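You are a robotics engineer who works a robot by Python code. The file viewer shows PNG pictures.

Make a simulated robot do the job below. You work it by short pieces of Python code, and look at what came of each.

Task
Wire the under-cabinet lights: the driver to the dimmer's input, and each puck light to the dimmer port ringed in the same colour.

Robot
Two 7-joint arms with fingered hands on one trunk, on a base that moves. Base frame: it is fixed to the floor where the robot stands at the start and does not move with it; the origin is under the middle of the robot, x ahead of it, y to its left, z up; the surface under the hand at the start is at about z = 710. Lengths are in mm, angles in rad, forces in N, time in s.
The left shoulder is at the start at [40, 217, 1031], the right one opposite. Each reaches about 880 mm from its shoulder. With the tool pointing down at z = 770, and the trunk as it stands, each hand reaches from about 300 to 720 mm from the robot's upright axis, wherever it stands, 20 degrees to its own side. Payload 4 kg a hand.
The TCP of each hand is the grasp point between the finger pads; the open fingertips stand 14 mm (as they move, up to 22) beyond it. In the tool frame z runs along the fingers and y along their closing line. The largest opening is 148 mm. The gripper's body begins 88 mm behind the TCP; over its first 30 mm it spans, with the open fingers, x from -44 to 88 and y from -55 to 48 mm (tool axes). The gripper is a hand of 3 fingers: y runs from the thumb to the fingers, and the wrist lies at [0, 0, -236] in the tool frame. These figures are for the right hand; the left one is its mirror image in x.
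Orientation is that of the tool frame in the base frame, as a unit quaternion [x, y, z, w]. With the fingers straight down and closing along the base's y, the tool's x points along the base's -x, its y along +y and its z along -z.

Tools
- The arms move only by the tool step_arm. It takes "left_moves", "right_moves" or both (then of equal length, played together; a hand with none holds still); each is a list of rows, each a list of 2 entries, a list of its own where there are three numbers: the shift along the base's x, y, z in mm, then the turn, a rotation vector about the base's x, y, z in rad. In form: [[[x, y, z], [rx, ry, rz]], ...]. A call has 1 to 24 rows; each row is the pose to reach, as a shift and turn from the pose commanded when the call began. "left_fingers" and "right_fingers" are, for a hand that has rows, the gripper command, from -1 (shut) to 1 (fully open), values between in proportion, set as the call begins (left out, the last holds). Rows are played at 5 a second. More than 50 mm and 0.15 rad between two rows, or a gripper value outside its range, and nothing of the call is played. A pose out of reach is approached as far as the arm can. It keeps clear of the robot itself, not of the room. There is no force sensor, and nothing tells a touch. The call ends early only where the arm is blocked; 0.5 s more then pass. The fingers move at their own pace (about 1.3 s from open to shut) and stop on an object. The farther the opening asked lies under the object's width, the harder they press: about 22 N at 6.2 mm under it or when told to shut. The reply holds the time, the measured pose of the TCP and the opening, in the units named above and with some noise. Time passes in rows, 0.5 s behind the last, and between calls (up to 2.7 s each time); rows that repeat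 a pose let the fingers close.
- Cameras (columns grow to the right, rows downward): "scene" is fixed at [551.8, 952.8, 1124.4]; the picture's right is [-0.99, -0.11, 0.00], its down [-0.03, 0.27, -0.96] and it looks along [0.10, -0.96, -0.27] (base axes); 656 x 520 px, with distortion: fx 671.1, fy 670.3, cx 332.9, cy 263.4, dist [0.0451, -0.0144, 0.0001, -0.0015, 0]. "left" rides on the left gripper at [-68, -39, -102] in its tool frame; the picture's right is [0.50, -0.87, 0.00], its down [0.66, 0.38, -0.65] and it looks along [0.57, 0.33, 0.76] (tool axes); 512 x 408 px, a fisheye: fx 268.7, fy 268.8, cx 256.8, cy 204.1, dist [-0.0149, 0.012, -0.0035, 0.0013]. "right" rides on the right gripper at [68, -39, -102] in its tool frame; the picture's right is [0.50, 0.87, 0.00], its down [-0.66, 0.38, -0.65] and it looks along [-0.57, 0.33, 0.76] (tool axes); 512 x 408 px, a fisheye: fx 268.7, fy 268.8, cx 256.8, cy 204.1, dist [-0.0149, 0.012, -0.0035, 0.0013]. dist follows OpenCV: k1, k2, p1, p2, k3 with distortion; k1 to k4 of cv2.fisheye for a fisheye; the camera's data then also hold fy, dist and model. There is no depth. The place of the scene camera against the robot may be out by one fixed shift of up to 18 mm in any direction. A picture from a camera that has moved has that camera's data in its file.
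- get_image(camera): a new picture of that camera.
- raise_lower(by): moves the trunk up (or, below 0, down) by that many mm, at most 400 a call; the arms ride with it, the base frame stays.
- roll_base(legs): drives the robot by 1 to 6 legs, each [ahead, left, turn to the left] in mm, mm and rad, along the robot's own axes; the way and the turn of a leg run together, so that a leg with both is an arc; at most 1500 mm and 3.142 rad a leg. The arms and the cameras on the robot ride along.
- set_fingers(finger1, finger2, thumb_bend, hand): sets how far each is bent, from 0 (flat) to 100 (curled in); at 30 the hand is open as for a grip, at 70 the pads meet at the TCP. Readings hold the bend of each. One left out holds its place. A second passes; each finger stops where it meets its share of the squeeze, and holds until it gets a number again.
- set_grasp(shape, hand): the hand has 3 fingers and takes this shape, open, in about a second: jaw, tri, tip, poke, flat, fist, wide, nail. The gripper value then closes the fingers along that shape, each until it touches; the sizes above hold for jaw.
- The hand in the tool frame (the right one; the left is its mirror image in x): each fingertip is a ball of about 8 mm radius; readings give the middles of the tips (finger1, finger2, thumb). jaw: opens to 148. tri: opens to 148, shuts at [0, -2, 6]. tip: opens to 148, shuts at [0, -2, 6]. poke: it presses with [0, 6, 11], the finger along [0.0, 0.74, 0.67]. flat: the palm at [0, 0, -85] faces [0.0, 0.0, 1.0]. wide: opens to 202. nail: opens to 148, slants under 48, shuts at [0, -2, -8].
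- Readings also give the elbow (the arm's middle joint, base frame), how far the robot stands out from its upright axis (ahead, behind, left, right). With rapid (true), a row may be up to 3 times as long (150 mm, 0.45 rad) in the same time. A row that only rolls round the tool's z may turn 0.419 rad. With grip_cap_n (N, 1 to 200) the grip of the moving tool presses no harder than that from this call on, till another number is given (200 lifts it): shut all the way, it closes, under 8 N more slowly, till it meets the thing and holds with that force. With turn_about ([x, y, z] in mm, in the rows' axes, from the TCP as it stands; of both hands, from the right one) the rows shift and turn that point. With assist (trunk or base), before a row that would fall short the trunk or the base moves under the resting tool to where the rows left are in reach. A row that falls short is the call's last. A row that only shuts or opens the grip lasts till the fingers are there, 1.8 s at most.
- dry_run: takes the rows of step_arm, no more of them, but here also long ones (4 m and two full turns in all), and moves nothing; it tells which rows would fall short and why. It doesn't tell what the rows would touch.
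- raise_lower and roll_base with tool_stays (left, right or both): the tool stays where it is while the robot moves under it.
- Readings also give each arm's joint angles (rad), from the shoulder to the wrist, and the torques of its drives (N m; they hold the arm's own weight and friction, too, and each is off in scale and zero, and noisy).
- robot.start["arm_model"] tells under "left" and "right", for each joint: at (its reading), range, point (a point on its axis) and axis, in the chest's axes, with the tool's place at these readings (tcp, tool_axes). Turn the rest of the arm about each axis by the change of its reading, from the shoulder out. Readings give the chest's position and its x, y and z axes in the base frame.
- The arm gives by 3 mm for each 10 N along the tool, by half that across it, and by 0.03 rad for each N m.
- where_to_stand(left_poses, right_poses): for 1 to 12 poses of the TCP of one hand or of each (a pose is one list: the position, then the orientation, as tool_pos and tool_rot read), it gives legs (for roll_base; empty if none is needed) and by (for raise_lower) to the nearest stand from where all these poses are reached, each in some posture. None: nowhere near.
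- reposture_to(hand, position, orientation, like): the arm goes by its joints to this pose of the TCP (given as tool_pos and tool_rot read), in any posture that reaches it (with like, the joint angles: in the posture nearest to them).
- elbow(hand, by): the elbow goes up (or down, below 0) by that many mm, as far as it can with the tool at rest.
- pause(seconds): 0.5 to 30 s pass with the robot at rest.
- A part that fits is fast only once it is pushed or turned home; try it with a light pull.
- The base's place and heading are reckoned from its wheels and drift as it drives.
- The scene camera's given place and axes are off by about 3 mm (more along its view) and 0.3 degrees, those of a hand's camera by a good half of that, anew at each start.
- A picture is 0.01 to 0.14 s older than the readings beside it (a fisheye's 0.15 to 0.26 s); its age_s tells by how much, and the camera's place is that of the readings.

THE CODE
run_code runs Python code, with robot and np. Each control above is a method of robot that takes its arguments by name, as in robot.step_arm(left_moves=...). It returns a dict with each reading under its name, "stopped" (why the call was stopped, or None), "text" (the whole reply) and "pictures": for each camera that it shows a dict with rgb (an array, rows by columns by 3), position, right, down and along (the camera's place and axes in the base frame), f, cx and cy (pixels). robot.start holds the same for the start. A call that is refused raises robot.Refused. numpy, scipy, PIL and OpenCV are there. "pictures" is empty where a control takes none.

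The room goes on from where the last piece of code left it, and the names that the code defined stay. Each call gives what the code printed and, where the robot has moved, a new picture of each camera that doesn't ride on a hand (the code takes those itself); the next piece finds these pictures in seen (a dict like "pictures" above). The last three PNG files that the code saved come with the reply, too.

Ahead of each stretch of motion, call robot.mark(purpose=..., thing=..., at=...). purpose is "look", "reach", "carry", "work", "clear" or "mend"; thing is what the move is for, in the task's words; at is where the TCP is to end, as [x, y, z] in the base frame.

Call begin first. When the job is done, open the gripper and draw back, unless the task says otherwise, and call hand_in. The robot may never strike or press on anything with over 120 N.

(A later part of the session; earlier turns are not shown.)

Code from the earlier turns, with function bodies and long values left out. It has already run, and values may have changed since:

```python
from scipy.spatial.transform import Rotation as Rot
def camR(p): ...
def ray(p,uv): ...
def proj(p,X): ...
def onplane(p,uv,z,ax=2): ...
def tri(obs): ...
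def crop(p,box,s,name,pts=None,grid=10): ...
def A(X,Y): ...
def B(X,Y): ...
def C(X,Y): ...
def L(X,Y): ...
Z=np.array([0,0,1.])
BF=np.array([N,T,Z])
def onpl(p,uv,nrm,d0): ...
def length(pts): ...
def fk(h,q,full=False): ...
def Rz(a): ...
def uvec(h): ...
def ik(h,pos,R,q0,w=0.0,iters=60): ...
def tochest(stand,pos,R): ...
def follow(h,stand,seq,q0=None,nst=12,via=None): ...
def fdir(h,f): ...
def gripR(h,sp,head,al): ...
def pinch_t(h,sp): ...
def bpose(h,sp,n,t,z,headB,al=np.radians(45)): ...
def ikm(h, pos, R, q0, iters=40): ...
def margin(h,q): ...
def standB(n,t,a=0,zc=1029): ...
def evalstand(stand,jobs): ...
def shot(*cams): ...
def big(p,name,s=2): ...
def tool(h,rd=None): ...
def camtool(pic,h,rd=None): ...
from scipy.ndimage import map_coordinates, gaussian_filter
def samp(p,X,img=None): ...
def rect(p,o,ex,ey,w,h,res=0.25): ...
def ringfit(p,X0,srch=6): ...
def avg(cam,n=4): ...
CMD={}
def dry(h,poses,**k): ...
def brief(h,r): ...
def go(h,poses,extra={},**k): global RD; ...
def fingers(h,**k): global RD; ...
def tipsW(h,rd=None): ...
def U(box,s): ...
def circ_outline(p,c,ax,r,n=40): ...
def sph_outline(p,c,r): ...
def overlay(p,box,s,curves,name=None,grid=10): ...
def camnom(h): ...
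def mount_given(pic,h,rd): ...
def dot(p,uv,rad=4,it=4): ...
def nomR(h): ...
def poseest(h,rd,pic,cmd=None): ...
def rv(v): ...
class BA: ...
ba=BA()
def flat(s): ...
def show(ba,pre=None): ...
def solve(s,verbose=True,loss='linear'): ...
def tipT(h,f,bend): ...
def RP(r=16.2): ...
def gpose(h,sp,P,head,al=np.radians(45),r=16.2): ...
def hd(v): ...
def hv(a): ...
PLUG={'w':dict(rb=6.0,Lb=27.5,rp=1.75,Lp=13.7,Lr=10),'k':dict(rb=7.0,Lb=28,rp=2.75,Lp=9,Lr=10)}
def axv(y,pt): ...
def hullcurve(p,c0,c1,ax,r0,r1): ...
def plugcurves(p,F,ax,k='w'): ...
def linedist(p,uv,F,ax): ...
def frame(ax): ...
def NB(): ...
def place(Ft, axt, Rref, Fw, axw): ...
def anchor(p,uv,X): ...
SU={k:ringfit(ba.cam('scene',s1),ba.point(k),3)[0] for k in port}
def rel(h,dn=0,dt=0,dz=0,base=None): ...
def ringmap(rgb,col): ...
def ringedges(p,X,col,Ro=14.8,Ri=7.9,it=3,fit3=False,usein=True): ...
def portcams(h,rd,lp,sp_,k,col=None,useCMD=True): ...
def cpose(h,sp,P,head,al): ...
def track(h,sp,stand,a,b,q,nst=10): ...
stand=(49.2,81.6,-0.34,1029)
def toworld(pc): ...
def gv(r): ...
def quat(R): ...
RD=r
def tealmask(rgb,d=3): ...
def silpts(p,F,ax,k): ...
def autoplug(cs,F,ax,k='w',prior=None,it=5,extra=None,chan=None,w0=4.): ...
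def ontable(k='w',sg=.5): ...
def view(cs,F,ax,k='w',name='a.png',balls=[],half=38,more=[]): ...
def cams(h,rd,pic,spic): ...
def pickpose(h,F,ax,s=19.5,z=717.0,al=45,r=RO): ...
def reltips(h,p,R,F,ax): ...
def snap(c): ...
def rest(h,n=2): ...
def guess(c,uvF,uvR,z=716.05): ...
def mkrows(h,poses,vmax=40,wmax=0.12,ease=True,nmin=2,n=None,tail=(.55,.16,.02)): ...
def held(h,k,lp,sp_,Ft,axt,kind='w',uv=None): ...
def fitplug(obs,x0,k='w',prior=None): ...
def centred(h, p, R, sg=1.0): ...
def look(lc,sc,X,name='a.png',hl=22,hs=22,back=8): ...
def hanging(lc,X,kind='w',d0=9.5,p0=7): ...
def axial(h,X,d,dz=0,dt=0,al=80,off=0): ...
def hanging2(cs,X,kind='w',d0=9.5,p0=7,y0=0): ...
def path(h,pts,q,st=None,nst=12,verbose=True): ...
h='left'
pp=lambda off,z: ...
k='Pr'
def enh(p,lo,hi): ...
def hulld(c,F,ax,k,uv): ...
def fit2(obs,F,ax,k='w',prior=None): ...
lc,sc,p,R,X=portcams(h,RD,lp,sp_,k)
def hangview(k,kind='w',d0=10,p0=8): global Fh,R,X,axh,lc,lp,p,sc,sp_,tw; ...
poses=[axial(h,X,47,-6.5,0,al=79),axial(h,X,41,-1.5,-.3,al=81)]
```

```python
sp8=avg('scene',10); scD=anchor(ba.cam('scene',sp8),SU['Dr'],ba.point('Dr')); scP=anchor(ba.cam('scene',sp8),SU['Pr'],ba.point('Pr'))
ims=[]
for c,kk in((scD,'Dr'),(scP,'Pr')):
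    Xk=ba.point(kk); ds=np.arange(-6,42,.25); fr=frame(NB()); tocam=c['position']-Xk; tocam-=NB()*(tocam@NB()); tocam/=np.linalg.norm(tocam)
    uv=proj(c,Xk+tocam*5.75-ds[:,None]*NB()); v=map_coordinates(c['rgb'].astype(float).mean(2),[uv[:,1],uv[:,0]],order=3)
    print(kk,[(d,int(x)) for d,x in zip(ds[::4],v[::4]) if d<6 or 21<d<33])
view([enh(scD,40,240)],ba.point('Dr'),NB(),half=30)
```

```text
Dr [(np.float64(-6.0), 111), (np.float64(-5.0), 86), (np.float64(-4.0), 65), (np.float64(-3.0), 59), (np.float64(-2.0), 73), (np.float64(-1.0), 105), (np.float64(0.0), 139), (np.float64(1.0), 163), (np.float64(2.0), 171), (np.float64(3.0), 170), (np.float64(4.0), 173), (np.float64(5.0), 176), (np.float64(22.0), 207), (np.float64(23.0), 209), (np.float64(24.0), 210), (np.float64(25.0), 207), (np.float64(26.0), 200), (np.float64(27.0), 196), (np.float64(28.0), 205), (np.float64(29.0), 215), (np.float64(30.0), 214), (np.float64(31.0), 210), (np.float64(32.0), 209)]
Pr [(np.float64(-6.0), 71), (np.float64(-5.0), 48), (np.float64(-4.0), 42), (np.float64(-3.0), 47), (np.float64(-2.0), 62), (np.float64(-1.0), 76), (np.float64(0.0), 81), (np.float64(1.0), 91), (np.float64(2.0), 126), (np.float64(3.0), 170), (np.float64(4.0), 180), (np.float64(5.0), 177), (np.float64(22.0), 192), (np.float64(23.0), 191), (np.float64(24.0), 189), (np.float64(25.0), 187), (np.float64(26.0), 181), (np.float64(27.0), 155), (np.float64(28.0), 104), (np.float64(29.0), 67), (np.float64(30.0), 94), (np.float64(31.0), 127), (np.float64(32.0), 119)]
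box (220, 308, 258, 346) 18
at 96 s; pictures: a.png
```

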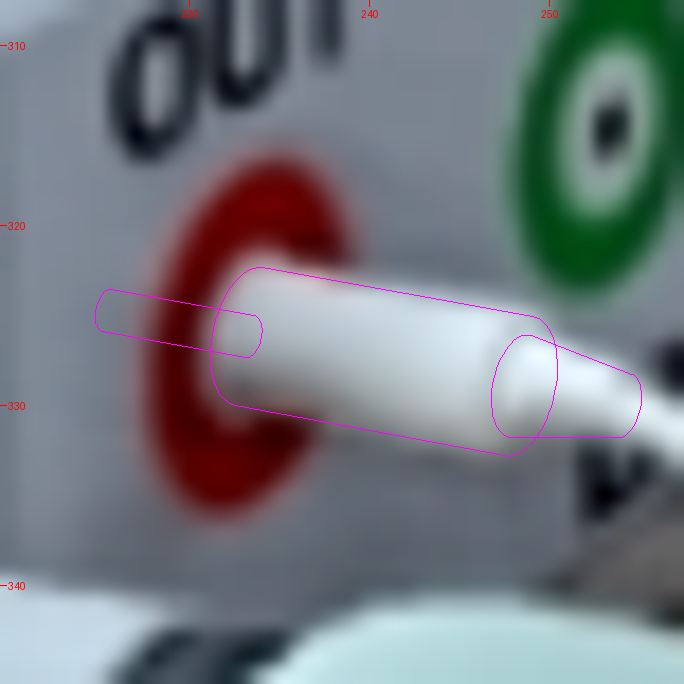

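```python
r=go(h,[axial(h,X,23,-1.6,-.4,al=81)],vmax=3)
def profile(kk,kind='w',n=10):
    sp8=avg('scene',n); Xk=ba.point(kk); c=anchor(ba.cam('scene',sp8),SU[kk],Xk); ds=np.arange(-4,36,1.); tocam=c['position']-Xk; tocam-=NB()*(tocam@NB()); tocam/=np.linalg.norm(tocam)
    uv=proj(c,Xk+tocam*PLUG[kind]['rb']-ds[:,None]*NB()); v=map_coordinates(c['rgb'].astype(float).mean(2),[uv[:,1],uv[:,0]],order=3)
    print(kk,[(int(d),int(x)) for d,x in zip(ds,v) if d<6 or 21<d<33]); return c
profile('Pr'); lp=avg(h,3); sp_=avg('scene',5); lc,sc,p,R,X=portcams(h,RD,lp,sp_,k); print(RD['left_fingertips'])
view([enh(lc,40,240),enh(sc,40,240)],X,NB(),half=30)
```

```text
left stopped None pos [825.6 208.5 761.2] err(n,t,z) [-4.72 -0.16 -0.07] roterr [ 0.72  0.48 -1.29] q [0.885, 0.974, -1.295, 1.59, -0.34, -0.717, -1.105] bend [68.0, 69.0, 68.0]
Pr [(-4, 42), (-3, 48), (-2, 62), (-1, 75), (0, 85), (1, 102), (2, 136), (3, 170), (4, 177), (5, 174), (22, 184), (23, 176), (24, 168), (25, 159), (26, 146), (27, 122), (28, 85), (29, 57), (30, 77), (31, 107), (32, 109)]
ring [265.76 143.6 ] [14.36  7.26] 72 0.38
cam shift [-0.21  0.2  -0.76]
[[-7.2, 7.2, 7.1], [6.7, 7.4, 6.6], [0.5, -12.0, 5.9]]
box (211, 101, 315, 205) 7
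box (139, 351, 183, 395) 16
at 97 s; pictures: scene, a.png
```

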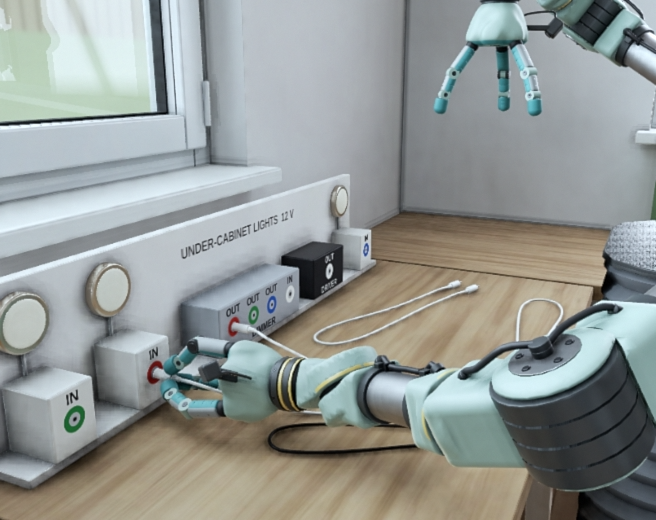

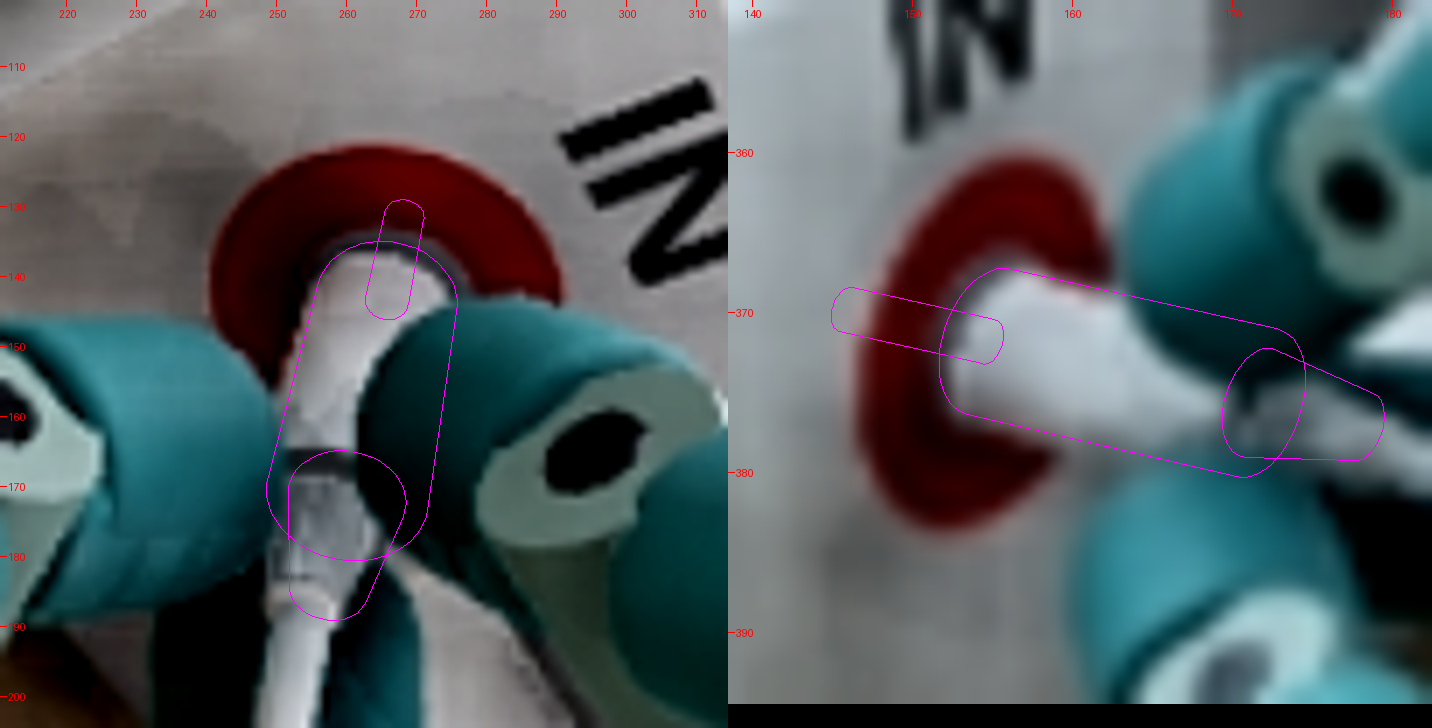

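```python
poses=[axial(h,X,36,-1.5,-.4,al=81),axial(h,X,64,16,0,al=68)]
robot.mark(purpose='clear',thing="plug in the red puck light's port",at=poses[-1][0].round().tolist())
r=go(h,poses,vmax=[9,22],extra=dict(left_fingers=gv(21)))
profile('Pr'); profile('Dr'); lp,sp_=rest(h); lp=avg(h,3); sp_=avg('scene',8); lc,sc,p,R,X=portcams(h,RD,lp,sp_,k)
view([enh(lc,40,240),enh(sc,40,240)],X,NB(),half=30); crop(enh(lc,40,250),(270,95,340,165),12,'b.png',grid=5)
```

```text
left stopped None pos [791.4 221.  779.4] err(n,t,z) [-0.5   0.03 -0.77] roterr [-0.31  0.82  1.76] q [1.098, 1.103, -1.454, 1.813, 0.234, -0.831, -1.417] bend [63.0, 63.0, 63.0]
Pr [(-4, 47), (-3, 53), (-2, 67), (-1, 82), (0, 96), (1, 122), (2, 153), (3, 168), (4, 170), (5, 172), (22, 218), (23, 219), (24, 220), (25, 222), (26, 216), (27, 187), (28, 172), (29, 202), (30, 216), (31, 211), (32, 212)]
Dr [(-4, 138), (-3, 142), (-2, 146), (-1, 146), (0, 146), (1, 144), (2, 143), (3, 141), (4, 140), (5, 139), (22, 190), (23, 200), (24, 203), (25, 207), (26, 211), (27, 214), (28, 215), (29, 215), (30, 216), (31, 216), (32, 216)]
ring [268.16 117.37] [14.68  7.45] 116 0.37
cam shift [0.64 0.48 0.71]
box (221, 83, 305, 167) 8
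box (139, 351, 183, 395) 16
at 98 s; pictures: scene, a.png, b.png
```

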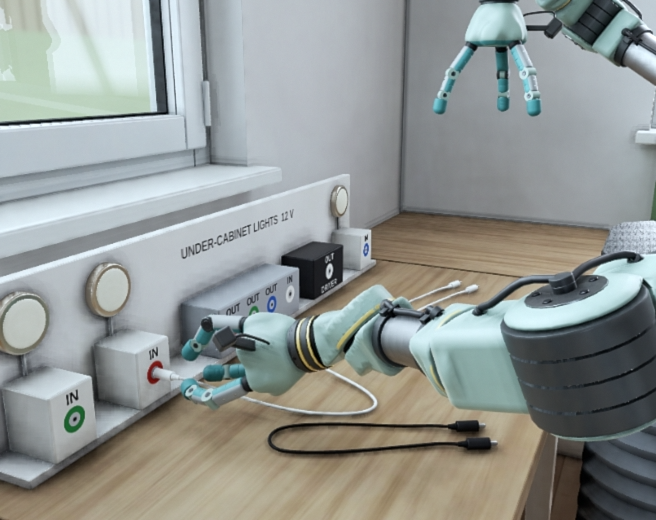

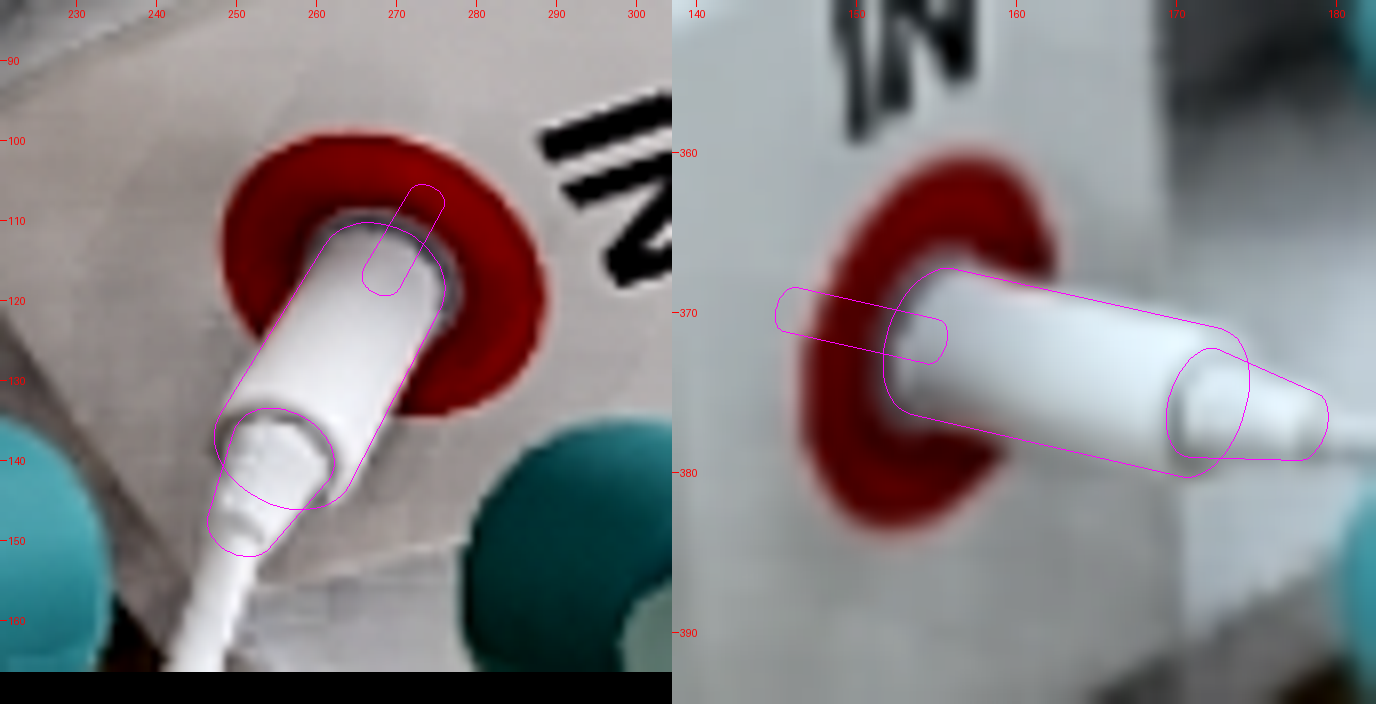

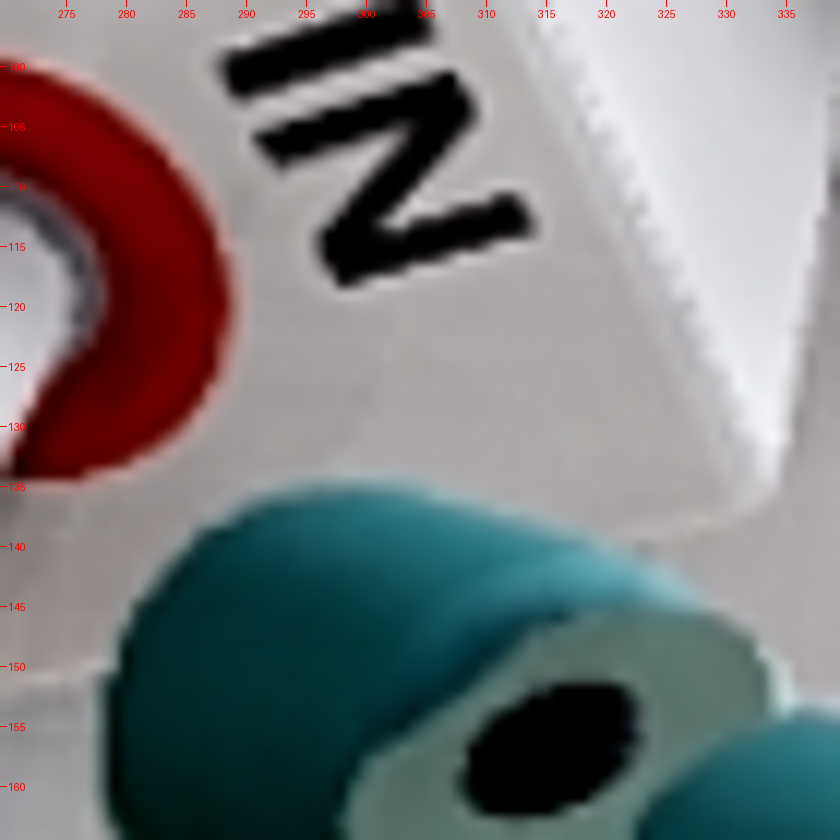

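```python
def dryl(h,poses):
    p0,R0=CMD[h]; rows=[[(np.array(p_)-p0).round(1).tolist(),Rot.from_matrix(R_@R0.T).as_rotvec().round(4).tolist()] for p_,R_ in poses]
    r=robot.dry_run(**{h+'_moves':rows}); print(r['text']); return r
B=lambda h,n,t,z,hb,al: bpose(h,'thumb',n,t,z,hb,np.radians(al))
Xd=ba.point('Drv'); Xi=ba.point('Din')
seq=[B(h,620,460,900,20,45),B(h,500,430,900,90,30),B(h,400,400,820,160,35),B(h,360,390,760,209,45),B(h,360,390,717,209,45),B(h,380,380,820,190,40),B(h,520,260,850,90,35),B(h,640,60,800,10,45),B(h,716,-32,765,0,45),axial(h,Xd,49,-9,al=77),axial(h,Xd,25,-2,al=81)]
r=dryl(h,seq)
```

```text
left hand would fall short: row 4, 5, 6, 7, 8, 9, 10, 11 (row 4: joint 4 at its end (1 is at the shoulder); short by 53.0 mm and 3.997 rad; another posture of the arm reaches the last pose; with assist the robot looks for a place from which the rows are in reach)
left fingertips at the last pose, as now bent (base frame): [[674.0, -249.0, 749.0], [662.0, -284.0, 750.0], [672.0, -268.0, 781.0]]
at 98 s; pictures: scene
```

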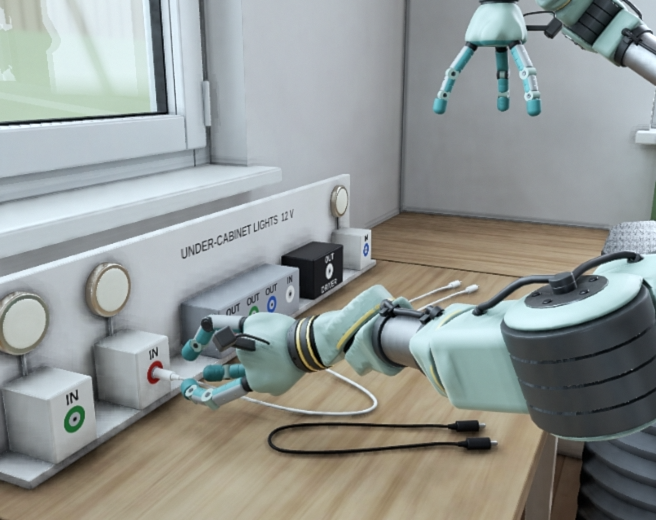

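```python
def unwrap(vs):
    out=[]; prev=np.zeros(3)
    for v in vs:
        v=np.array(v); a=np.linalg.norm(v)
        c=[v]+([v*(a-2*np.pi)/a] if a>1e-6 else []); v=min(c,key=lambda x:np.linalg.norm(x-prev)); out.append(v); prev=v
    return out
def dryl(h,poses):
    p0,R0=CMD[h]; rv=unwrap([Rot.from_matrix(R_@R0.T).as_rotvec() for p_,R_ in poses])
    rows=[[(np.array(p_)-p0).round(1).tolist(),v_.round(4).tolist()] for (p_,R_),v_ in zip(poses,rv)]
    r=robot.dry_run(**{h+'_moves':rows}); print(r['text'].split('\n')[0]); return r
_mk=mkrows
def mkrows(h,poses,**k):
    rows=_mk(h,poses,**k); rv=unwrap([r_[1] for r_ in rows]); return [[r_[0],v_.round(5).tolist()] for r_,v_ in zip(rows,rv)]
r=dryl(h,seq)
```

```text
left hand would fall short: row 4, 6, 7 (row 4: joint 5 at its end (1 is at the shoulder); short by 61.0 mm and 0.785 rad; another posture of the arm reaches the last pose; with assist the robot looks for a place from which the rows are in reach)
at 98 s; pictures: scene
```

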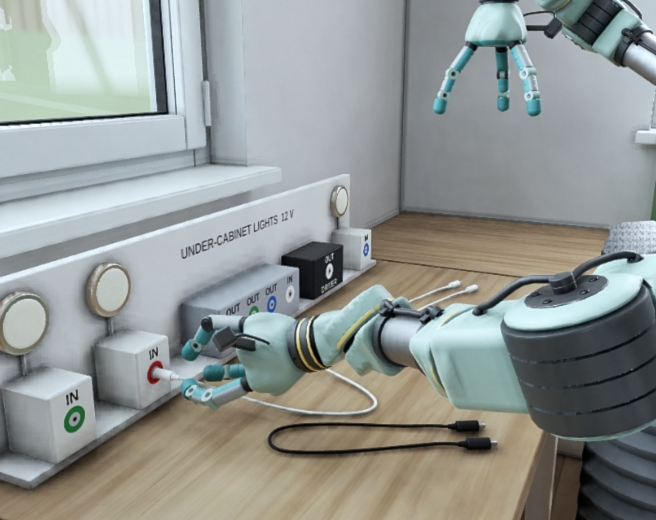

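```python
def path2(h,pts,q,st,nst=6):
    ok=True; ms=[]
    for a,b in zip(pts[:-1],pts[1:]):
        mm=9
        for s in np.linspace(0,1,nst+1)[1:]:
            v=np.array(a)*(1-s)+np.array(b)*s
            pc,Rc=tochest(st,*bpose(h,'thumb',*v[:4],al=np.radians(v[4]))); q,o=ikm(h,pc,Rc,q,60); mm=min(mm,margin(h,q) if o else -1)
        ms.append(round(mm,2))
    return q,ms
pts=[(680,460,800,0,45),(560,430,830,90,25),(420,410,780,170,30),(360,390,750,209,45),(360,390,717,209,45),(380,385,770,195,38),(500,330,830,100,20),(620,120,830,20,35),(716,-32,765,0,45),(696,-32,748,0,77),(718,-32,755,0,81)]
q0=np.array(RD['left_joint angles'])
for zc in (1030,1080,1130,1180):
    for t_ in (100,20,-60):
        P=BF.T@np.array([20,t_,0]); st=(P[0],P[1],-.34,zc)
        q,ms=path2('left',pts,np.array([1.5,.96,-1.76,1.59,1.1,-.94,-1.84]),st); print(zc,t_,ms,q.round(2))
```

```text
1030 100 [np.float64(0.56), np.float64(0.17), -1, -1, np.float64(0.04), np.float64(0.06), np.float64(0.49), np.float64(0.17), np.float64(0.2), np.float64(0.21)] [ 1.15 -0.19 -1.74  1.02  0.21 -1.51 -0.89]
1030 20 [np.float64(0.58), np.float64(0.19), -1, -1, -1, np.float64(0.06), np.float64(0.52), np.float64(0.41), np.float64(0.44), np.float64(0.45)] [ 1.1   0.05 -1.62  1.31  0.13 -1.55 -0.97]
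1030 -60 [np.float64(0.59), np.float64(0.22), -1, -1, -1, np.float64(0.07), np.float64(0.53), np.float64(0.62), np.float64(0.64), np.float64(0.66)] [ 1.02  0.26 -1.5   1.5   0.04 -1.48 -1.08]
1080 100 [np.float64(0.64), np.float64(0.29), np.float64(0.1), np.float64(0.11), np.float64(0.15), np.float64(0.18), np.float64(0.52), np.float64(0.15), np.float64(0.18), np.float64(0.16)] [ 1.05 -0.25 -1.73  0.84  0.04 -1.38 -0.88]
1080 20 [np.float64(0.66), np.float64(0.31), np.float64(0.03), np.float64(0.04), np.float64(0.11), np.float64(0.18), np.float64(0.51), np.float64(0.4), np.float64(0.42), np.float64(0.41)] [ 1.03  0.01 -1.66  1.17  0.01 -1.45 -0.91]
1080 -60 [np.float64(0.67), np.float64(0.34), -1, -1, np.float64(0.05), np.float64(0.19), np.float64(0.51), np.float64(0.6), np.float64(0.63), np.float64(0.63)] [ 0.94  0.23 -1.5   1.37 -0.11 -1.38 -1.04]
1130 100 [np.float64(0.74), np.float64(0.4), np.float64(0.2), np.float64(0.21), np.float64(0.27), np.float64(0.28), np.float64(0.52), np.float64(0.09), np.float64(0.13), np.float64(0.05)] [ 0.94 -0.35 -1.73  0.52 -0.17 -1.18 -0.81]
1130 20 [np.float64(0.75), np.float64(0.42), np.float64(0.14), np.float64(0.15), np.float64(0.22), np.float64(0.29), np.float64(0.51), np.float64(0.38), np.float64(0.4), np.float64(0.35)] [ 0.96 -0.05 -1.69  0.98 -0.11 -1.34 -0.83]
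1130 -60 [np.float64(0.74), np.float64(0.45), np.float64(0.08), np.float64(0.1), np.float64(0.18), np.float64(0.31), np.float64(0.5), np.float64(0.58), np.float64(0.6), np.float64(0.58)] [ 0.87  0.18 -1.51  1.21 -0.25 -1.28 -0.97]
1180 100 [np.float64(0.8), np.float64(0.51), np.float64(0.3), np.float64(0.31), np.float64(0.37), np.float64(0.4), np.float64(0.52), -1, -1, -1] [ 0.85 -0.37 -1.45  0.06 -0.71 -0.92 -0.66]
1180 20 [np.float64(0.78), np.float64(0.52), np.float64(0.25), np.float64(0.26), np.float64(0.34), np.float64(0.4), np.float64(0.51), np.float64(0.33), np.float64(0.32), np.float64(0.25)] [ 0.89 -0.15 -1.74  0.69 -0.26 -1.19 -0.72]
1180 -60 [np.float64(0.76), np.float64(0.54), np.float64(0.22), np.float64(0.23), np.float64(0.33), np.float64(0.44), np.float64(0.51), np.float64(0.55), np.float64(0.55), np.float64(0.51)] [ 0.81  0.1  -1.52  0.99 -0.41 -1.17 -0.85]
at 98 s; pictures: none, as the robot has not moved
```

```python
rp=avg('right',3); big(rp,'a.png'); sp_=avg('scene',6); crop(sp_,(420,270,500,310),14,'b.png',grid=5)
print({k_:np.round(v_,4) for k_,v_ in ba.x.items() if not k_.startswith('P') and not k_.startswith('D')}); print(CMD['right'])
```

```text
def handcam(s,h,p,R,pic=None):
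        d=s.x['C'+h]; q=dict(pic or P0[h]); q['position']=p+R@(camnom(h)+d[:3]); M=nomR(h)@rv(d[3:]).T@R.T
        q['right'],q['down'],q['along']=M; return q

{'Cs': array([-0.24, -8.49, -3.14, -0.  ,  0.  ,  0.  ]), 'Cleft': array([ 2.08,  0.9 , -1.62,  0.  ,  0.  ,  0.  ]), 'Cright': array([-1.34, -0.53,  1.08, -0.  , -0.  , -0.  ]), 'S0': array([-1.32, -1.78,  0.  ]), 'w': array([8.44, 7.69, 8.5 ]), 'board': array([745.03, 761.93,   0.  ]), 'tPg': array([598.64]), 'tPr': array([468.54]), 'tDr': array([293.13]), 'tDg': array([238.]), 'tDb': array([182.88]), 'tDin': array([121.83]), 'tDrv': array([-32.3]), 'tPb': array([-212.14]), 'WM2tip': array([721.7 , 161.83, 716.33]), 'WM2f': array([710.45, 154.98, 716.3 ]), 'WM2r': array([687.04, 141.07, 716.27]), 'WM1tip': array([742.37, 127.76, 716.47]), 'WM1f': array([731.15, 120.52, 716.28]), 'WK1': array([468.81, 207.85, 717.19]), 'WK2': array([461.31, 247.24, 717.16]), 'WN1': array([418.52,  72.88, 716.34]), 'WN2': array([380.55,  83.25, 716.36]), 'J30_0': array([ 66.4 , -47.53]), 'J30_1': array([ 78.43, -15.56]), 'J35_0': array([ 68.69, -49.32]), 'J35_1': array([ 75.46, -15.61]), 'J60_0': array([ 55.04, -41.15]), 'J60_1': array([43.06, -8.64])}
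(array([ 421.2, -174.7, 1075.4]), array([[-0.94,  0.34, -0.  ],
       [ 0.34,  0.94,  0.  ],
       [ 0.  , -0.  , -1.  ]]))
at 98 s; pictures: a.png, b.png
```

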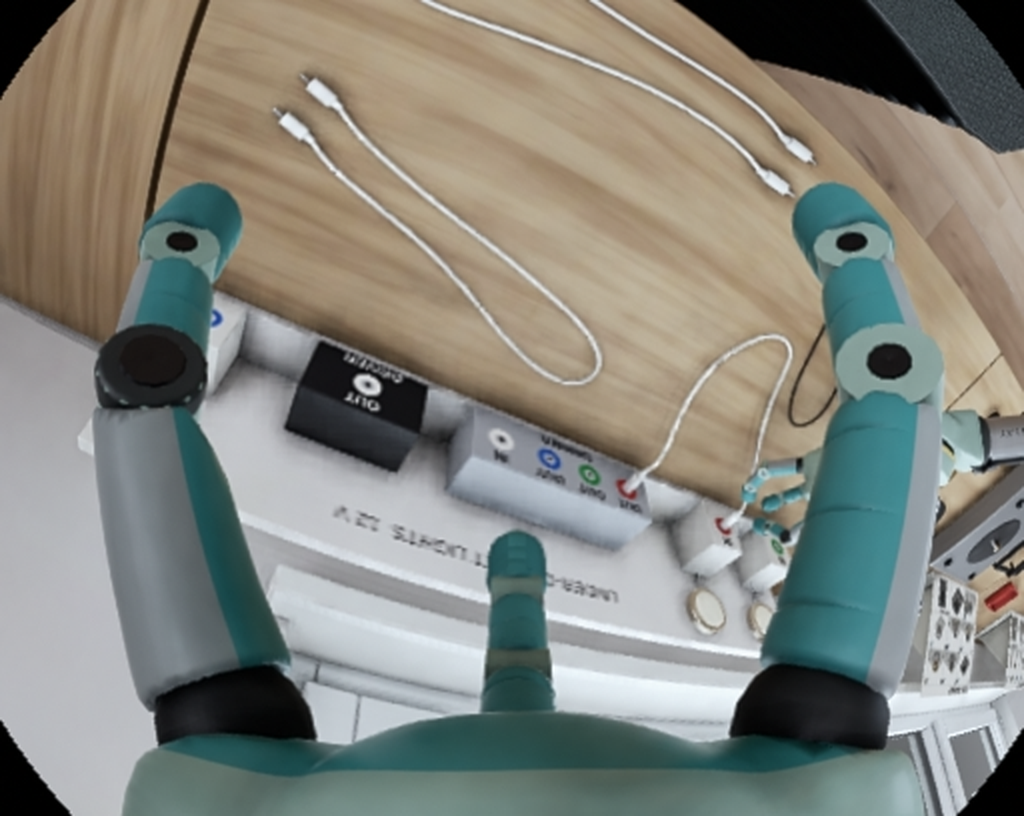

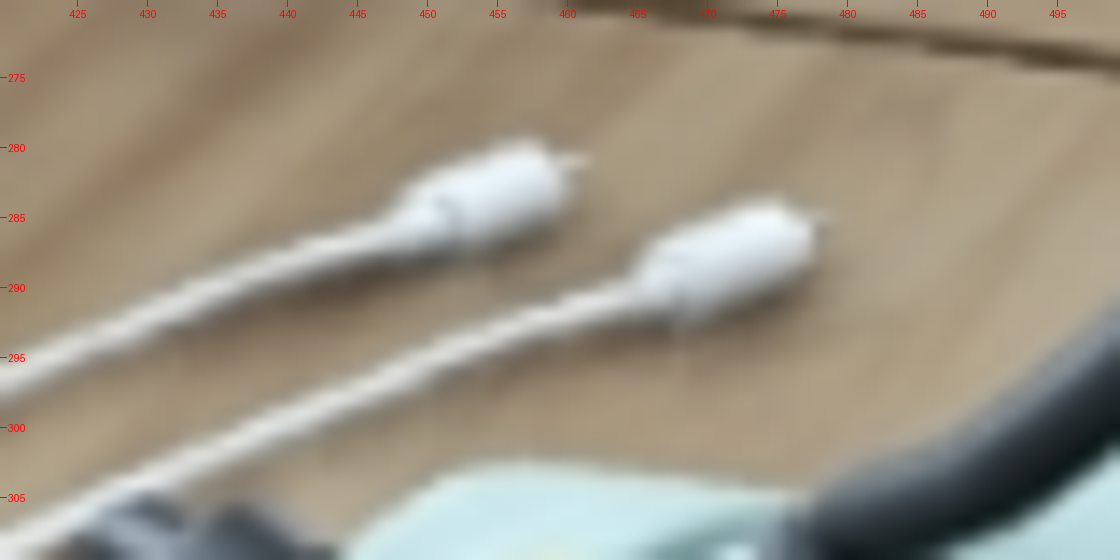

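```python
rc,sc,pr_,Rr=cams('right',RD,rp,sp_)
FF={}
for nm,a,b in(('F1',(141,58),(153,68)),('F2',(155,41),(166,52))):
    F,ax=guess(rc,a,b); F,ax=autoplug([rc,sc],F,ax,prior=ontable(),w0=5); FF[nm]=(F,ax)
view([rc,sc],*FF['F1'],half=60)
for nm,uv in(('N1',(388,91)),('N2',(400,75))): print(nm,BF@onplane(rc,uv,716))
qr=np.array(RD['right_joint angles'])
pts=[(560,-150,800,-60,45),(545,-195,760,-108,45),(545,-195,717,-108,45),(560,-195,770,-90,45),(716,-212,765,0,45),(696,-212,750,0,77),(718,-212,757,0,81),(600,-200,800,-50,50),(505,-185,760,-108,45),(505,-185,717,-108,45),(520,-170,790,-90,45),(620,50,810,-10,45),(716,183,765,0,45),(696,183,750,0,77),(718,183,757,0,81)]
q,ok=path('right',pts,np.array([1.67,.75,-2.05,2.02,.76,-1.31,-1.02]))
```

```text
F [ 542.25 -206.94  716.88] yawB -108.1 pitch -0.1 sd [0.38 0.44 0.45] [1.7  0.57] n [30, 27] rms 0.5
F [ 504.12 -194.86  716.71] yawB -108.2 pitch -0.1 sd [0.39 0.42 0.41] [1.49 0.57] n [30, 30] rms 0.59
box (114, 30, 176, 92) 11
box (425, 254, 483, 312) 12
N1 [371.86 209.04 716.  ]
N2 [331.58 208.01 716.  ]
(545, -195, 760, -108, 45) True [ 1.68  0.32 -2.13  1.3   2.44 -2.34  0.53] 0.43 [ 414. -215. 1054.]
(545, -195, 717, -108, 45) True [ 1.57  0.31 -2.07  1.24  2.34 -2.33  0.52] 0.43 [ 415. -213. 1016.]
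(560, -195, 770, -90, 45) True [ 1.67  0.39 -2.03  1.49  2.22 -2.37  0.39] 0.43 [ 407. -238. 1053.]
(716, -212, 765, 0, 45) True [ 1.4   0.82 -1.59  1.54  1.1  -1.05 -1.86] 0.43 [ 326. -372.  985.]
(696, -212, 750, 0, 77) True [ 0.92  0.9  -1.35  1.74 -0.08 -0.95 -1.23] 0.43 [ 262. -393.  886.]
(718, -212, 757, 0, 81) True [ 0.91  0.86 -1.33  1.64 -0.21 -0.89 -1.18] 0.43 [ 271. -381.  877.]
(600, -200, 800, -50, 50) True [ 0.64 -0.02 -0.19  1.88  0.29 -2.48 -1.56] 0.35 [ 302. -113.  756.]
(505, -185, 760, -108, 45) False [ 0.76 -0.37  0.29  1.51 -0.42 -2.62 -0.89] 0.03 [319.   0. 803.]
(505, -185, 717, -108, 45) False [ 0.69 -0.37  0.25  1.46 -0.34 -2.6  -0.8 ] 0.03 [302.   1. 786.]
(520, -170, 790, -90, 45) False [ 0.7  -0.37  0.09  1.68 -0.31 -2.61 -1.18] 0.03 [305.   6. 790.]
(620, 50, 810, -10, 45) False [ 0.84 -0.01 -0.71  1.82  0.96 -2.54 -1.31] 0.03 [ 347. -102.  804.]
(716, 183, 765, 0, 45) False [ 1.28 -0.11 -1.36  1.07  0.94 -1.56 -1.48] 0.03 [407. -56. 934.]
(696, 183, 750, 0, 77) False [ 1.1  -0.04 -1.62  1.3   0.24 -1.62 -0.99] 0.03 [384. -80. 866.]
(718, 183, 757, 0, 81) False [ 1.12 -0.07 -1.65  1.19  0.15 -1.53 -0.95] 0.03 [385. -71. 871.]
at 98 s; pictures: a.png
```

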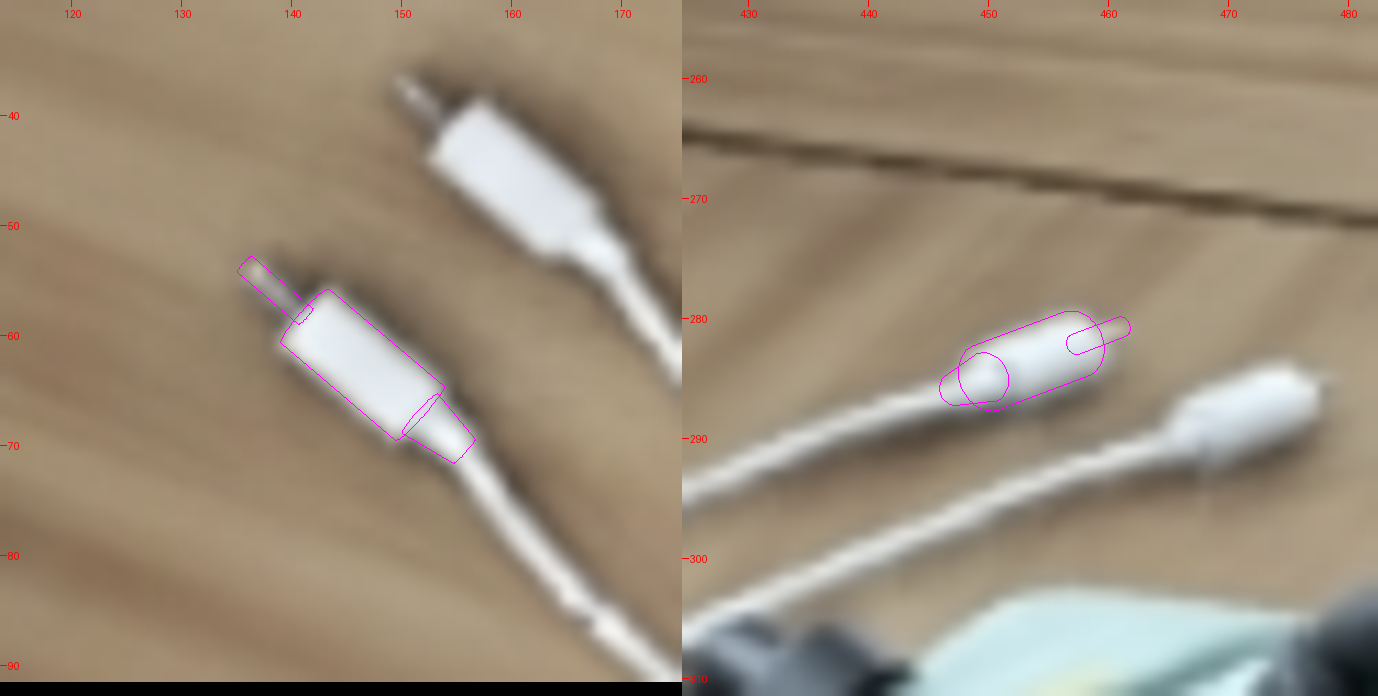

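```python
def fkw(h,q):
    p_,R_=fk(h,q); return toworld(p_),Rz(stand[2])@R_
def jpath(h,qa,qb,n=20):
    P=np.array([fkw(h,qa+(qb-qa)*s)[0] for s in np.linspace(0,1,n+1)]); d=P[-1]-P[0]; s=np.clip((P-P[0])@d/(d@d),0,1); dev=np.linalg.norm(P-P[0]-s[:,None]*d,axis=1)
    return P,dev.max(),P[:,2].min()-min(P[0,2],P[-1,2])
for name,(tgt,q0_) in {'H':((545,-190,800,-108,45),[1.68,.32,-2.13,1.3,2.44,-2.34,.53]),'I':((600,-170,880,-40,50),[1.67,.75,-2.05,2.02,.76,-1.31,-1.02])}.items():
    pc,Rc=tochest(stand,*B('right',*tgt)); qH,o=ikm('right',pc,Rc,q0_,100); print(name,qH.round(2),o)
    P,dv,sk=jpath('right',qr,qH); print(dv,sk); print((P[::2]@BF.T).round())
    for f in(.1,.2,.3,.4):
        print(f,np.round(jpath('right',qr+(qH-qr)*f,qH)[1:]))
```

```text
H [ 1.77  0.31 -2.15  1.32  2.54 -2.39  0.54] True
337.03310033410565 -3.6436313845885024
[[ 451.  -31. 1079.]
 [ 451.   43. 1062.]
 [ 454.  126. 1077.]
 [ 489.  191. 1121.]
 [ 572.  212. 1156.]
 [ 679.  181. 1141.]
 [ 760.  105. 1064.]
 [ 773.    9.  954.]
 [ 715.  -81.  858.]
 [ 623. -148.  811.]
 [ 544. -192.  810.]]
0.1 [312.  -4.]
0.2 [296.  -3.]
0.3 [266.  -3.]
0.4 [218.  -4.]
I [ 1.91  0.58 -2.01  1.98  1.67 -2.05 -0.35] True
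255.23594357190802 0.0
[[ 451.  -31. 1079.]
 [ 450.   26. 1060.]
 [ 439.   94. 1062.]
 [ 438.  155. 1091.]
 [ 467.  192. 1132.]
 [ 529.  196. 1156.]
 [ 606.  161. 1140.]
 [ 666.   94. 1082.]
 [ 684.    5. 1001.]
 [ 655.  -88.  929.]
 [ 600. -170.  890.]]
0.1 [224.   0.]
0.2 [209.   0.]
0.3 [190.   0.]
0.4 [159.   0.]
at 98 s; pictures: none, as the robot has not moved
```

```python
hF=pickpose('right',*FF['F1'],s=20,z=775,r=19)
pc,Rc=tochest(stand,*hF); qH,o=ikm('right',pc,Rc,[1.68,.32,-2.13,1.3,2.44,-2.34,.53],100); print(qH.round(2),o)
def cost(x,show=False):
    P1,d1,s1=jpath('right',qr,x,8); P2,d2,s2=jpath('right',x,qH,12)
    P=np.r_[P1,P2]@BF.T; L=np.linalg.norm(np.diff(P,axis=0),axis=1).sum()
    c=L+8*max(0,d2-150)+8*max(0,-s2-15)+6*max(0,P[:,0].max()-660)+600*max(0,.6-x[5])+600*max(0,.4-margin('right',x))+30*np.abs(x-qr).sum()+30*np.abs(x-qH).sum()+600*max(0,x[4]+.9)
    if show: print(x.round(2),L,d2,s2); print(P[::2].round())
    return c
from scipy.optimize import minimize
x0=np.array([1.9,.5,-1.9,1.9,-1.2,.7,1.5]); o=minimize(cost,x0,method='Powell',options=dict(maxfev=2500)); qS=o.x; cost(qS,True)
```

```text
[ 1.71  0.3  -2.13  1.29  2.48 -2.36  0.53] True
[ 1.05  1.41 -1.66  2.07 -1.2   0.6   1.91] 984.9686489163971 161.51080191094948 -15.00000000331147
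[[ 451.  -31. 1079.]
 [ 484.  -66.  954.]
 [ 470.  -90.  839.]
 [ 429. -117.  752.]
 [ 375. -163.  692.]
 [ 446. -139.  715.]
 [ 578. -143.  733.]
 [ 658. -183.  710.]
 [ 666. -219.  680.]
 [ 621. -229.  687.]
 [ 567. -209.  745.]]
at 98 s; pictures: none, as the robot has not moved
```

```python
hF=pickpose('right',*FF['F1'],s=20,z=800,r=19)
pc,Rc=tochest(stand,*hF); qH,o=ikm('right',pc,Rc,[1.68,.32,-2.13,1.3,2.44,-2.34,.53],100)
def cost(x,show=False):
    P1,d1,s1=jpath('right',qr,x,8); P2,d2,s2=jpath('right',x,qH,12)
    P=np.r_[P1,P2]@BF.T; L=np.linalg.norm(np.diff(P,axis=0),axis=1).sum()
    c=L+8*max(0,d2-160)+20*max(0,808-P[:,2].min())+20*max(0,880-P[:14,2].min())+8*max(0,P[:,0].max()-680)+900*max(0,.5-x[5])+600*max(0,.4-margin('right',x))+30*np.abs(x-qr).sum()+30*np.abs(x-qH).sum()+600*max(0,x[4]+.3)
    if show: print(x.round(2),L,d2,s2); print(P[::2].round())
    return c
best=None
for x0 in ([1.9,.5,-1.9,1.9,-1.2,.7,1.5],[1.6,.9,-1.9,2.2,-.5,.6,1.2],[1.9,.9,-1.9,2.2,-1.8,.6,1.9]):
    o=minimize(cost,np.array(x0),method='Powell',options=dict(maxfev=1500)); print(o.fun)
    if best is None or o.fun<best.fun: best=o
qS=best.x; cost(qS,True); print(BF@fkw('right',qS)[1][:,2], (BF@toworld(fk('right',qS,True)[2][3])).round())
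```

```text
1649.049701727011
1352.1627900899066
1655.5888013681129
[ 2.22  1.45 -2.31  2.26 -0.3   0.5   1.91] 696.245857377823 158.13074273450715 -7.692549812649077
[[ 451.  -31. 1079.]
 [ 441.  -66. 1026.]
 [ 415.  -69.  991.]
 [ 406.  -67.  986.]
 [ 423.  -94.  979.]
 [ 494. -111.  983.]
 [ 614. -163.  957.]
 [ 675. -222.  899.]
 [ 670. -257.  841.]
 [ 622. -254.  808.]
 [ 568. -217.  805.]]
[ 0.35  0.92 -0.18] [ 123. -484. 1054.]
at 98 s; pictures: none, as the robot has not moved
```

```python
def trackp(h,q,poses,start,nst=14):
    ok=True; a=start
    for b in poses:
        dR=Rot.from_matrix(b[1]@a[1].T).as_rotvec()
        for s in np.linspace(0,1,nst+1)[1:]:
            pc,Rc=tochest(stand,a[0]*(1-s)+b[0]*s,Rot.from_rotvec(dR*s).as_matrix()@a[1]); q,o=ikm(h,pc,Rc,q,60); ok&=o
        a=b
    return q,ok
def tooldir(n,t,z,hb,al,roll):
    p_,R_=B('right',n,t,z,hb,al); return p_,R_@Rz(np.radians(roll))
print(BF@CMD['right'][1])
for S_ in [(620,-60,960,30,60,0),(620,-60,960,30,60,-60),(620,-60,960,30,60,60),(640,-100,950,25,65,0),(600,-60,980,40,65,0),(600,-60,980,40,65,60)]:
    Sp=tooldir(*S_); qS,ok=trackp('right',qr,[Sp],CMD['right'])
    out=[]
    for I_ in [(600,-170,870,-40,45),(560,-185,820,-90,45)]:
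        pc,Rc=tochest(stand,*B('right',*I_)); qI,o=ikm('right',pc,Rc,[1.8,.5,-2.05,1.7,2,-2.2,0],100); P,dv,sk=jpath('right',qS,qI); out.append((round(dv),round(sk),round((P@BF.T)[:,0].max())))
    print(S_,ok,qS.round(2),round(Rot.from_matrix(Sp[1]@CMD['right'][1].T).magnitude(),2),out)
```

```text
[[-1.  0. -0.]
 [ 0.  1. -0.]
 [ 0. -0. -1.]]
(620, -60, 960, 30, 60, 0) True [ 1.86  0.93 -1.77  2.06 -2.42  0.86  0.75] 2.25 [(197, 0, 700), (166, 0, 757)]
(620, -60, 960, 30, 60, -60) False [ 0.66 -0.23  0.44  2.44 -2.83  2.45  2.97] 3.14 [(348, 0, 638), (356, -31, 626)]
(620, -60, 960, 30, 60, 60) True [ 1.57  0.93 -1.38  2.06 -2.45  1.07  1.56] 1.45 [(214, 0, 697), (189, -6, 751)]
(640, -100, 950, 25, 65, 0) True [ 1.7   1.   -1.64  2.05 -2.6   0.85  0.8 ] 2.21 [(214, 0, 702), (181, -3, 759)]
(600, -60, 980, 40, 65, 0) True [ 1.78  1.03 -1.64  2.07 -2.18  0.68  0.47] 2.42 [(170, 0, 701), (162, -2, 755)]
(600, -60, 980, 40, 65, 60) True [ 1.47  1.01 -1.24  2.07 -2.21  0.9   1.33] 1.62 [(185, 0, 698), (161, -9, 749)]
at 98 s; pictures: none, as the robot has not moved
```

```python
def rows2(pl,pr,kl={},kr={}):
    a=mkrows('left',pl,**kl); b=mkrows('right',pr,**kr); n=max(len(a),len(b))-3
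    while True:
        a=mkrows('left',pl,n=n,**kl); b=mkrows('right',pr,n=n,**kr)
        if len(a)==len(b): return a,b
        n=max(len(a),len(b))-3
def go2(pl,pr,extra={},kl={},kr={},dryonly=False):
    global RD
    a,b=rows2(pl,pr,kl,kr); print(len(a))
    if dryonly: r=robot.dry_run(left_moves=a,right_moves=b); print(r['text']); return r
    r=robot.step_arm(left_moves=a,right_moves=b,**extra); RD=r
    for h_,ps in(('left',pl),('right',pr)): CMD[h_]=(np.array(ps[-1][0],float),ps[-1][1]); brief(h_,r)
    if r['stopped']: print(r['text'])
    return r
pl=[B('left',630,462,850,10,48),B('left',540,445,940,50,28),B('left',450,420,1000,100,15)]
Sp=tooldir(575,-60,980,40,65,0); dR=Rot.from_matrix(Sp[1]@CMD['right'][1].T).as_rotvec()
pr=[(CMD['right'][0]*(1-s)+Sp[0]*s,Rot.from_rotvec(dR*s).as_matrix()@CMD['right'][1]) for s in(.33,.66,1)]
r=go2(pl,pr,kl=dict(wmax=.14),kr=dict(wmax=.14),dryonly=True)
```

```text
20
every row is in reach
left fingertips at the last pose, as now bent (base frame): [[545.0, 248.0, 999.0], [582.0, 243.0, 1000.0], [568.0, 275.0, 1008.0]]
right fingertips at the last pose, as now bent (base frame): [[534.0, -319.0, 951.0], [484.0, -186.0, 952.0], [558.0, -234.0, 1063.0]]
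at 98 s; pictures: scene
```

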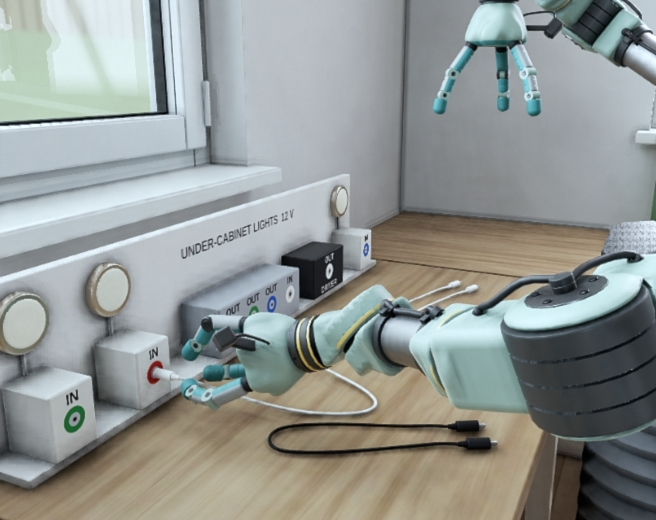

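```python
hF=pickpose('right',*FF['F1'],s=20,z=755,r=19)
robot.mark(purpose='reach',thing="first plug of the blue puck light's lead",at=hF[0].round().tolist())
r=go2(pl,pr,kl=dict(wmax=.14),kr=dict(wmax=.14),extra=dict(right_fingers=gv(19),grip_cap_n=14))
qS=np.array(RD['right_joint angles'])
for I_ in [(600,-170,870,-40,45),(560,-170,850,-50,45),(550,-180,830,-80,45),(545,-188,800,-108,45)]:
    pc,Rc=tochest(stand,*B('right',*I_)); qI,o=ikm('right',pc,Rc,[1.8,.5,-2.05,1.7,2,-2.2,0],100); P,dv,sk=jpath('right',qS,qI); print(I_,qI.round(2),round(dv),round(sk)); print((P[::4]@BF.T).round().tolist())
```

```text
20
left stopped None pos [ 564.2  254.3 1008.7] err(n,t,z) [-0.62  0.24  0.73] roterr [2.93 3.91 1.64] q [2.47, 0.78, -2.196, 1.817, 2.773, -2.157, 0.169] bend [63.0, 63.0, 63.0]
right stopped None pos [ 520.  -247.3  991.4] err(n,t,z) [-1.01 -0.05  1.25] roterr [-0.6   0.92 -3.42] q [1.759, 1.094, -1.581, 2.18, -2.227, 0.744, 0.503] bend [64.0, 64.0, 65.0]
(600, -170, 870, -40, 45) [ 1.79  0.63 -1.82  1.94  1.71 -2.14 -0.43] 173 0
[[569.0, -67.0, 996.0], [522.0, 34.0, 1060.0], [574.0, 33.0, 1138.0], [670.0, -36.0, 1102.0], [684.0, -115.0, 975.0], [601.0, -171.0, 880.0]]
(560, -170, 850, -50, 45) [ 1.86  0.57 -1.98  2.01  1.88 -2.21 -0.08] 170 0
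[[569.0, -67.0, 996.0], [514.0, 43.0, 1054.0], [567.0, 49.0, 1119.0], [660.0, -13.0, 1063.0], [657.0, -100.0, 932.0], [561.0, -171.0, 860.0]]
(550, -180, 830, -80, 45) [ 1.86  0.4  -2.09  1.7   2.24 -2.3   0.31] 158 -1
[[569.0, -67.0, 996.0], [537.0, 44.0, 1050.0], [624.0, 41.0, 1098.0], [716.0, -40.0, 1009.0], [673.0, -133.0, 877.0], [550.0, -182.0, 840.0]]
(545, -188, 800, -108, 45) [ 1.78  0.3  -2.17  1.32  2.54 -2.36  0.53] 203 -7
[[569.0, -67.0, 996.0], [566.0, 34.0, 1041.0], [687.0, 7.0, 1067.0], [766.0, -103.0, 950.0], [681.0, -188.0, 824.0], [544.0, -190.0, 810.0]]
at 103 s; pictures: scene
```

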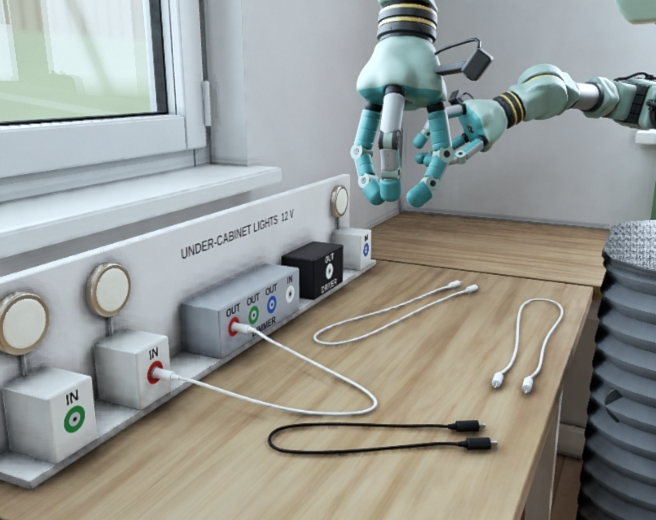

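```python
h='right'; I=B(h,555,-178,835,-70,45); pc,Rc=tochest(stand,*I); qI,o=ikm(h,pc,Rc,[1.8,.5,-2.05,1.7,2,-2.2,0],100); print(qI,jpath(h,qS,qI)[1:])
r=robot.reposture_to(hand=h,position=I[0].round(1).tolist(),orientation=quat(I[1]),like=qI.round(3).tolist()); RD=r; CMD[h]=I; brief(h,r)
hF=pickpose(h,*FF['F1'],s=20,z=742,r=19)
Xb=ba.point('Db')
dryl(h,[hF,pickpose(h,*FF['F1'],s=20,z=717,r=19),B(h,560,-180,790,-90,45),B(h,630,20,830,-30,45),B(h,705,183,765,0,45),axial(h,Xb,49,-9,al=77),axial(h,Xb,25,-2,al=81)])
```

```text
[ 1.87  0.44 -2.07  1.81  2.11 -2.26  0.19] (np.float64(160.8062856595581), np.float64(0.0))
right stopped None pos [ 464.5 -352.9  845.9] err(n,t,z) [-0.46  0.32  0.72] roterr [-2.61 -1.94  1.65] q [1.901, 0.45, -2.112, 1.838, 2.094, -2.21, 0.182] bend [64.0, 64.0, 65.0]
every row is in reach
at 111 s; pictures: scene
```

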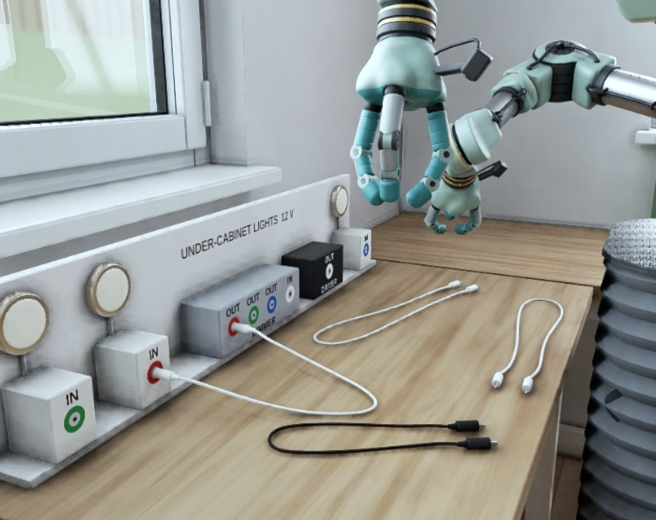

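```python
def hoverpose(h,F,ax,s=20,z=717,r=19,b=24):
    p_,R_=pickpose(h,F,ax,s=s,z=z,r=r); return p_-R_[:,2]*b,R_
hF=hoverpose(h,*FF['F1'])
r=go(h,[(hF[0]+Z*30,Rot.from_rotvec([0,0,.1]).as_matrix()@hF[1]),hF],vmax=[30,18])
lp,sp_=rest(h); lc,sc,p,R=cams(h,RD,lp,sp_); big(lp,'b.png')
F,ax=autoplug([lc],*FF['F1'],prior=ontable(sg=.3)); tw=reltips(h,p,R,F,ax); view([lc,sc],F,ax,balls=tw)
```

```text
right stopped None pos [ 464.6 -347.8  745.3] err(n,t,z) [ 0.56 -0.29  0.37] roterr [-5.55  4.05  3.28] q [1.682, 0.237, -2.225, 1.237, 2.419, -2.208, 0.44] bend [64.0, 64.0, 65.0]
F [ 543.05 -206.69  716.02] yawB -108.0 pitch -0.1 sd [0.19 0.31 0.29] [0.97 0.58] n [23] rms 0.46
tips rel [[-36.5, -16.9, 18.3], [-36.5, 15.9, 17.9], [-16.1, -1.0, 38.3]]
box (201, 90, 325, 214) 6
box (436, 265, 472, 301) 19
at 113 s; pictures: scene, b.png, a.png
```

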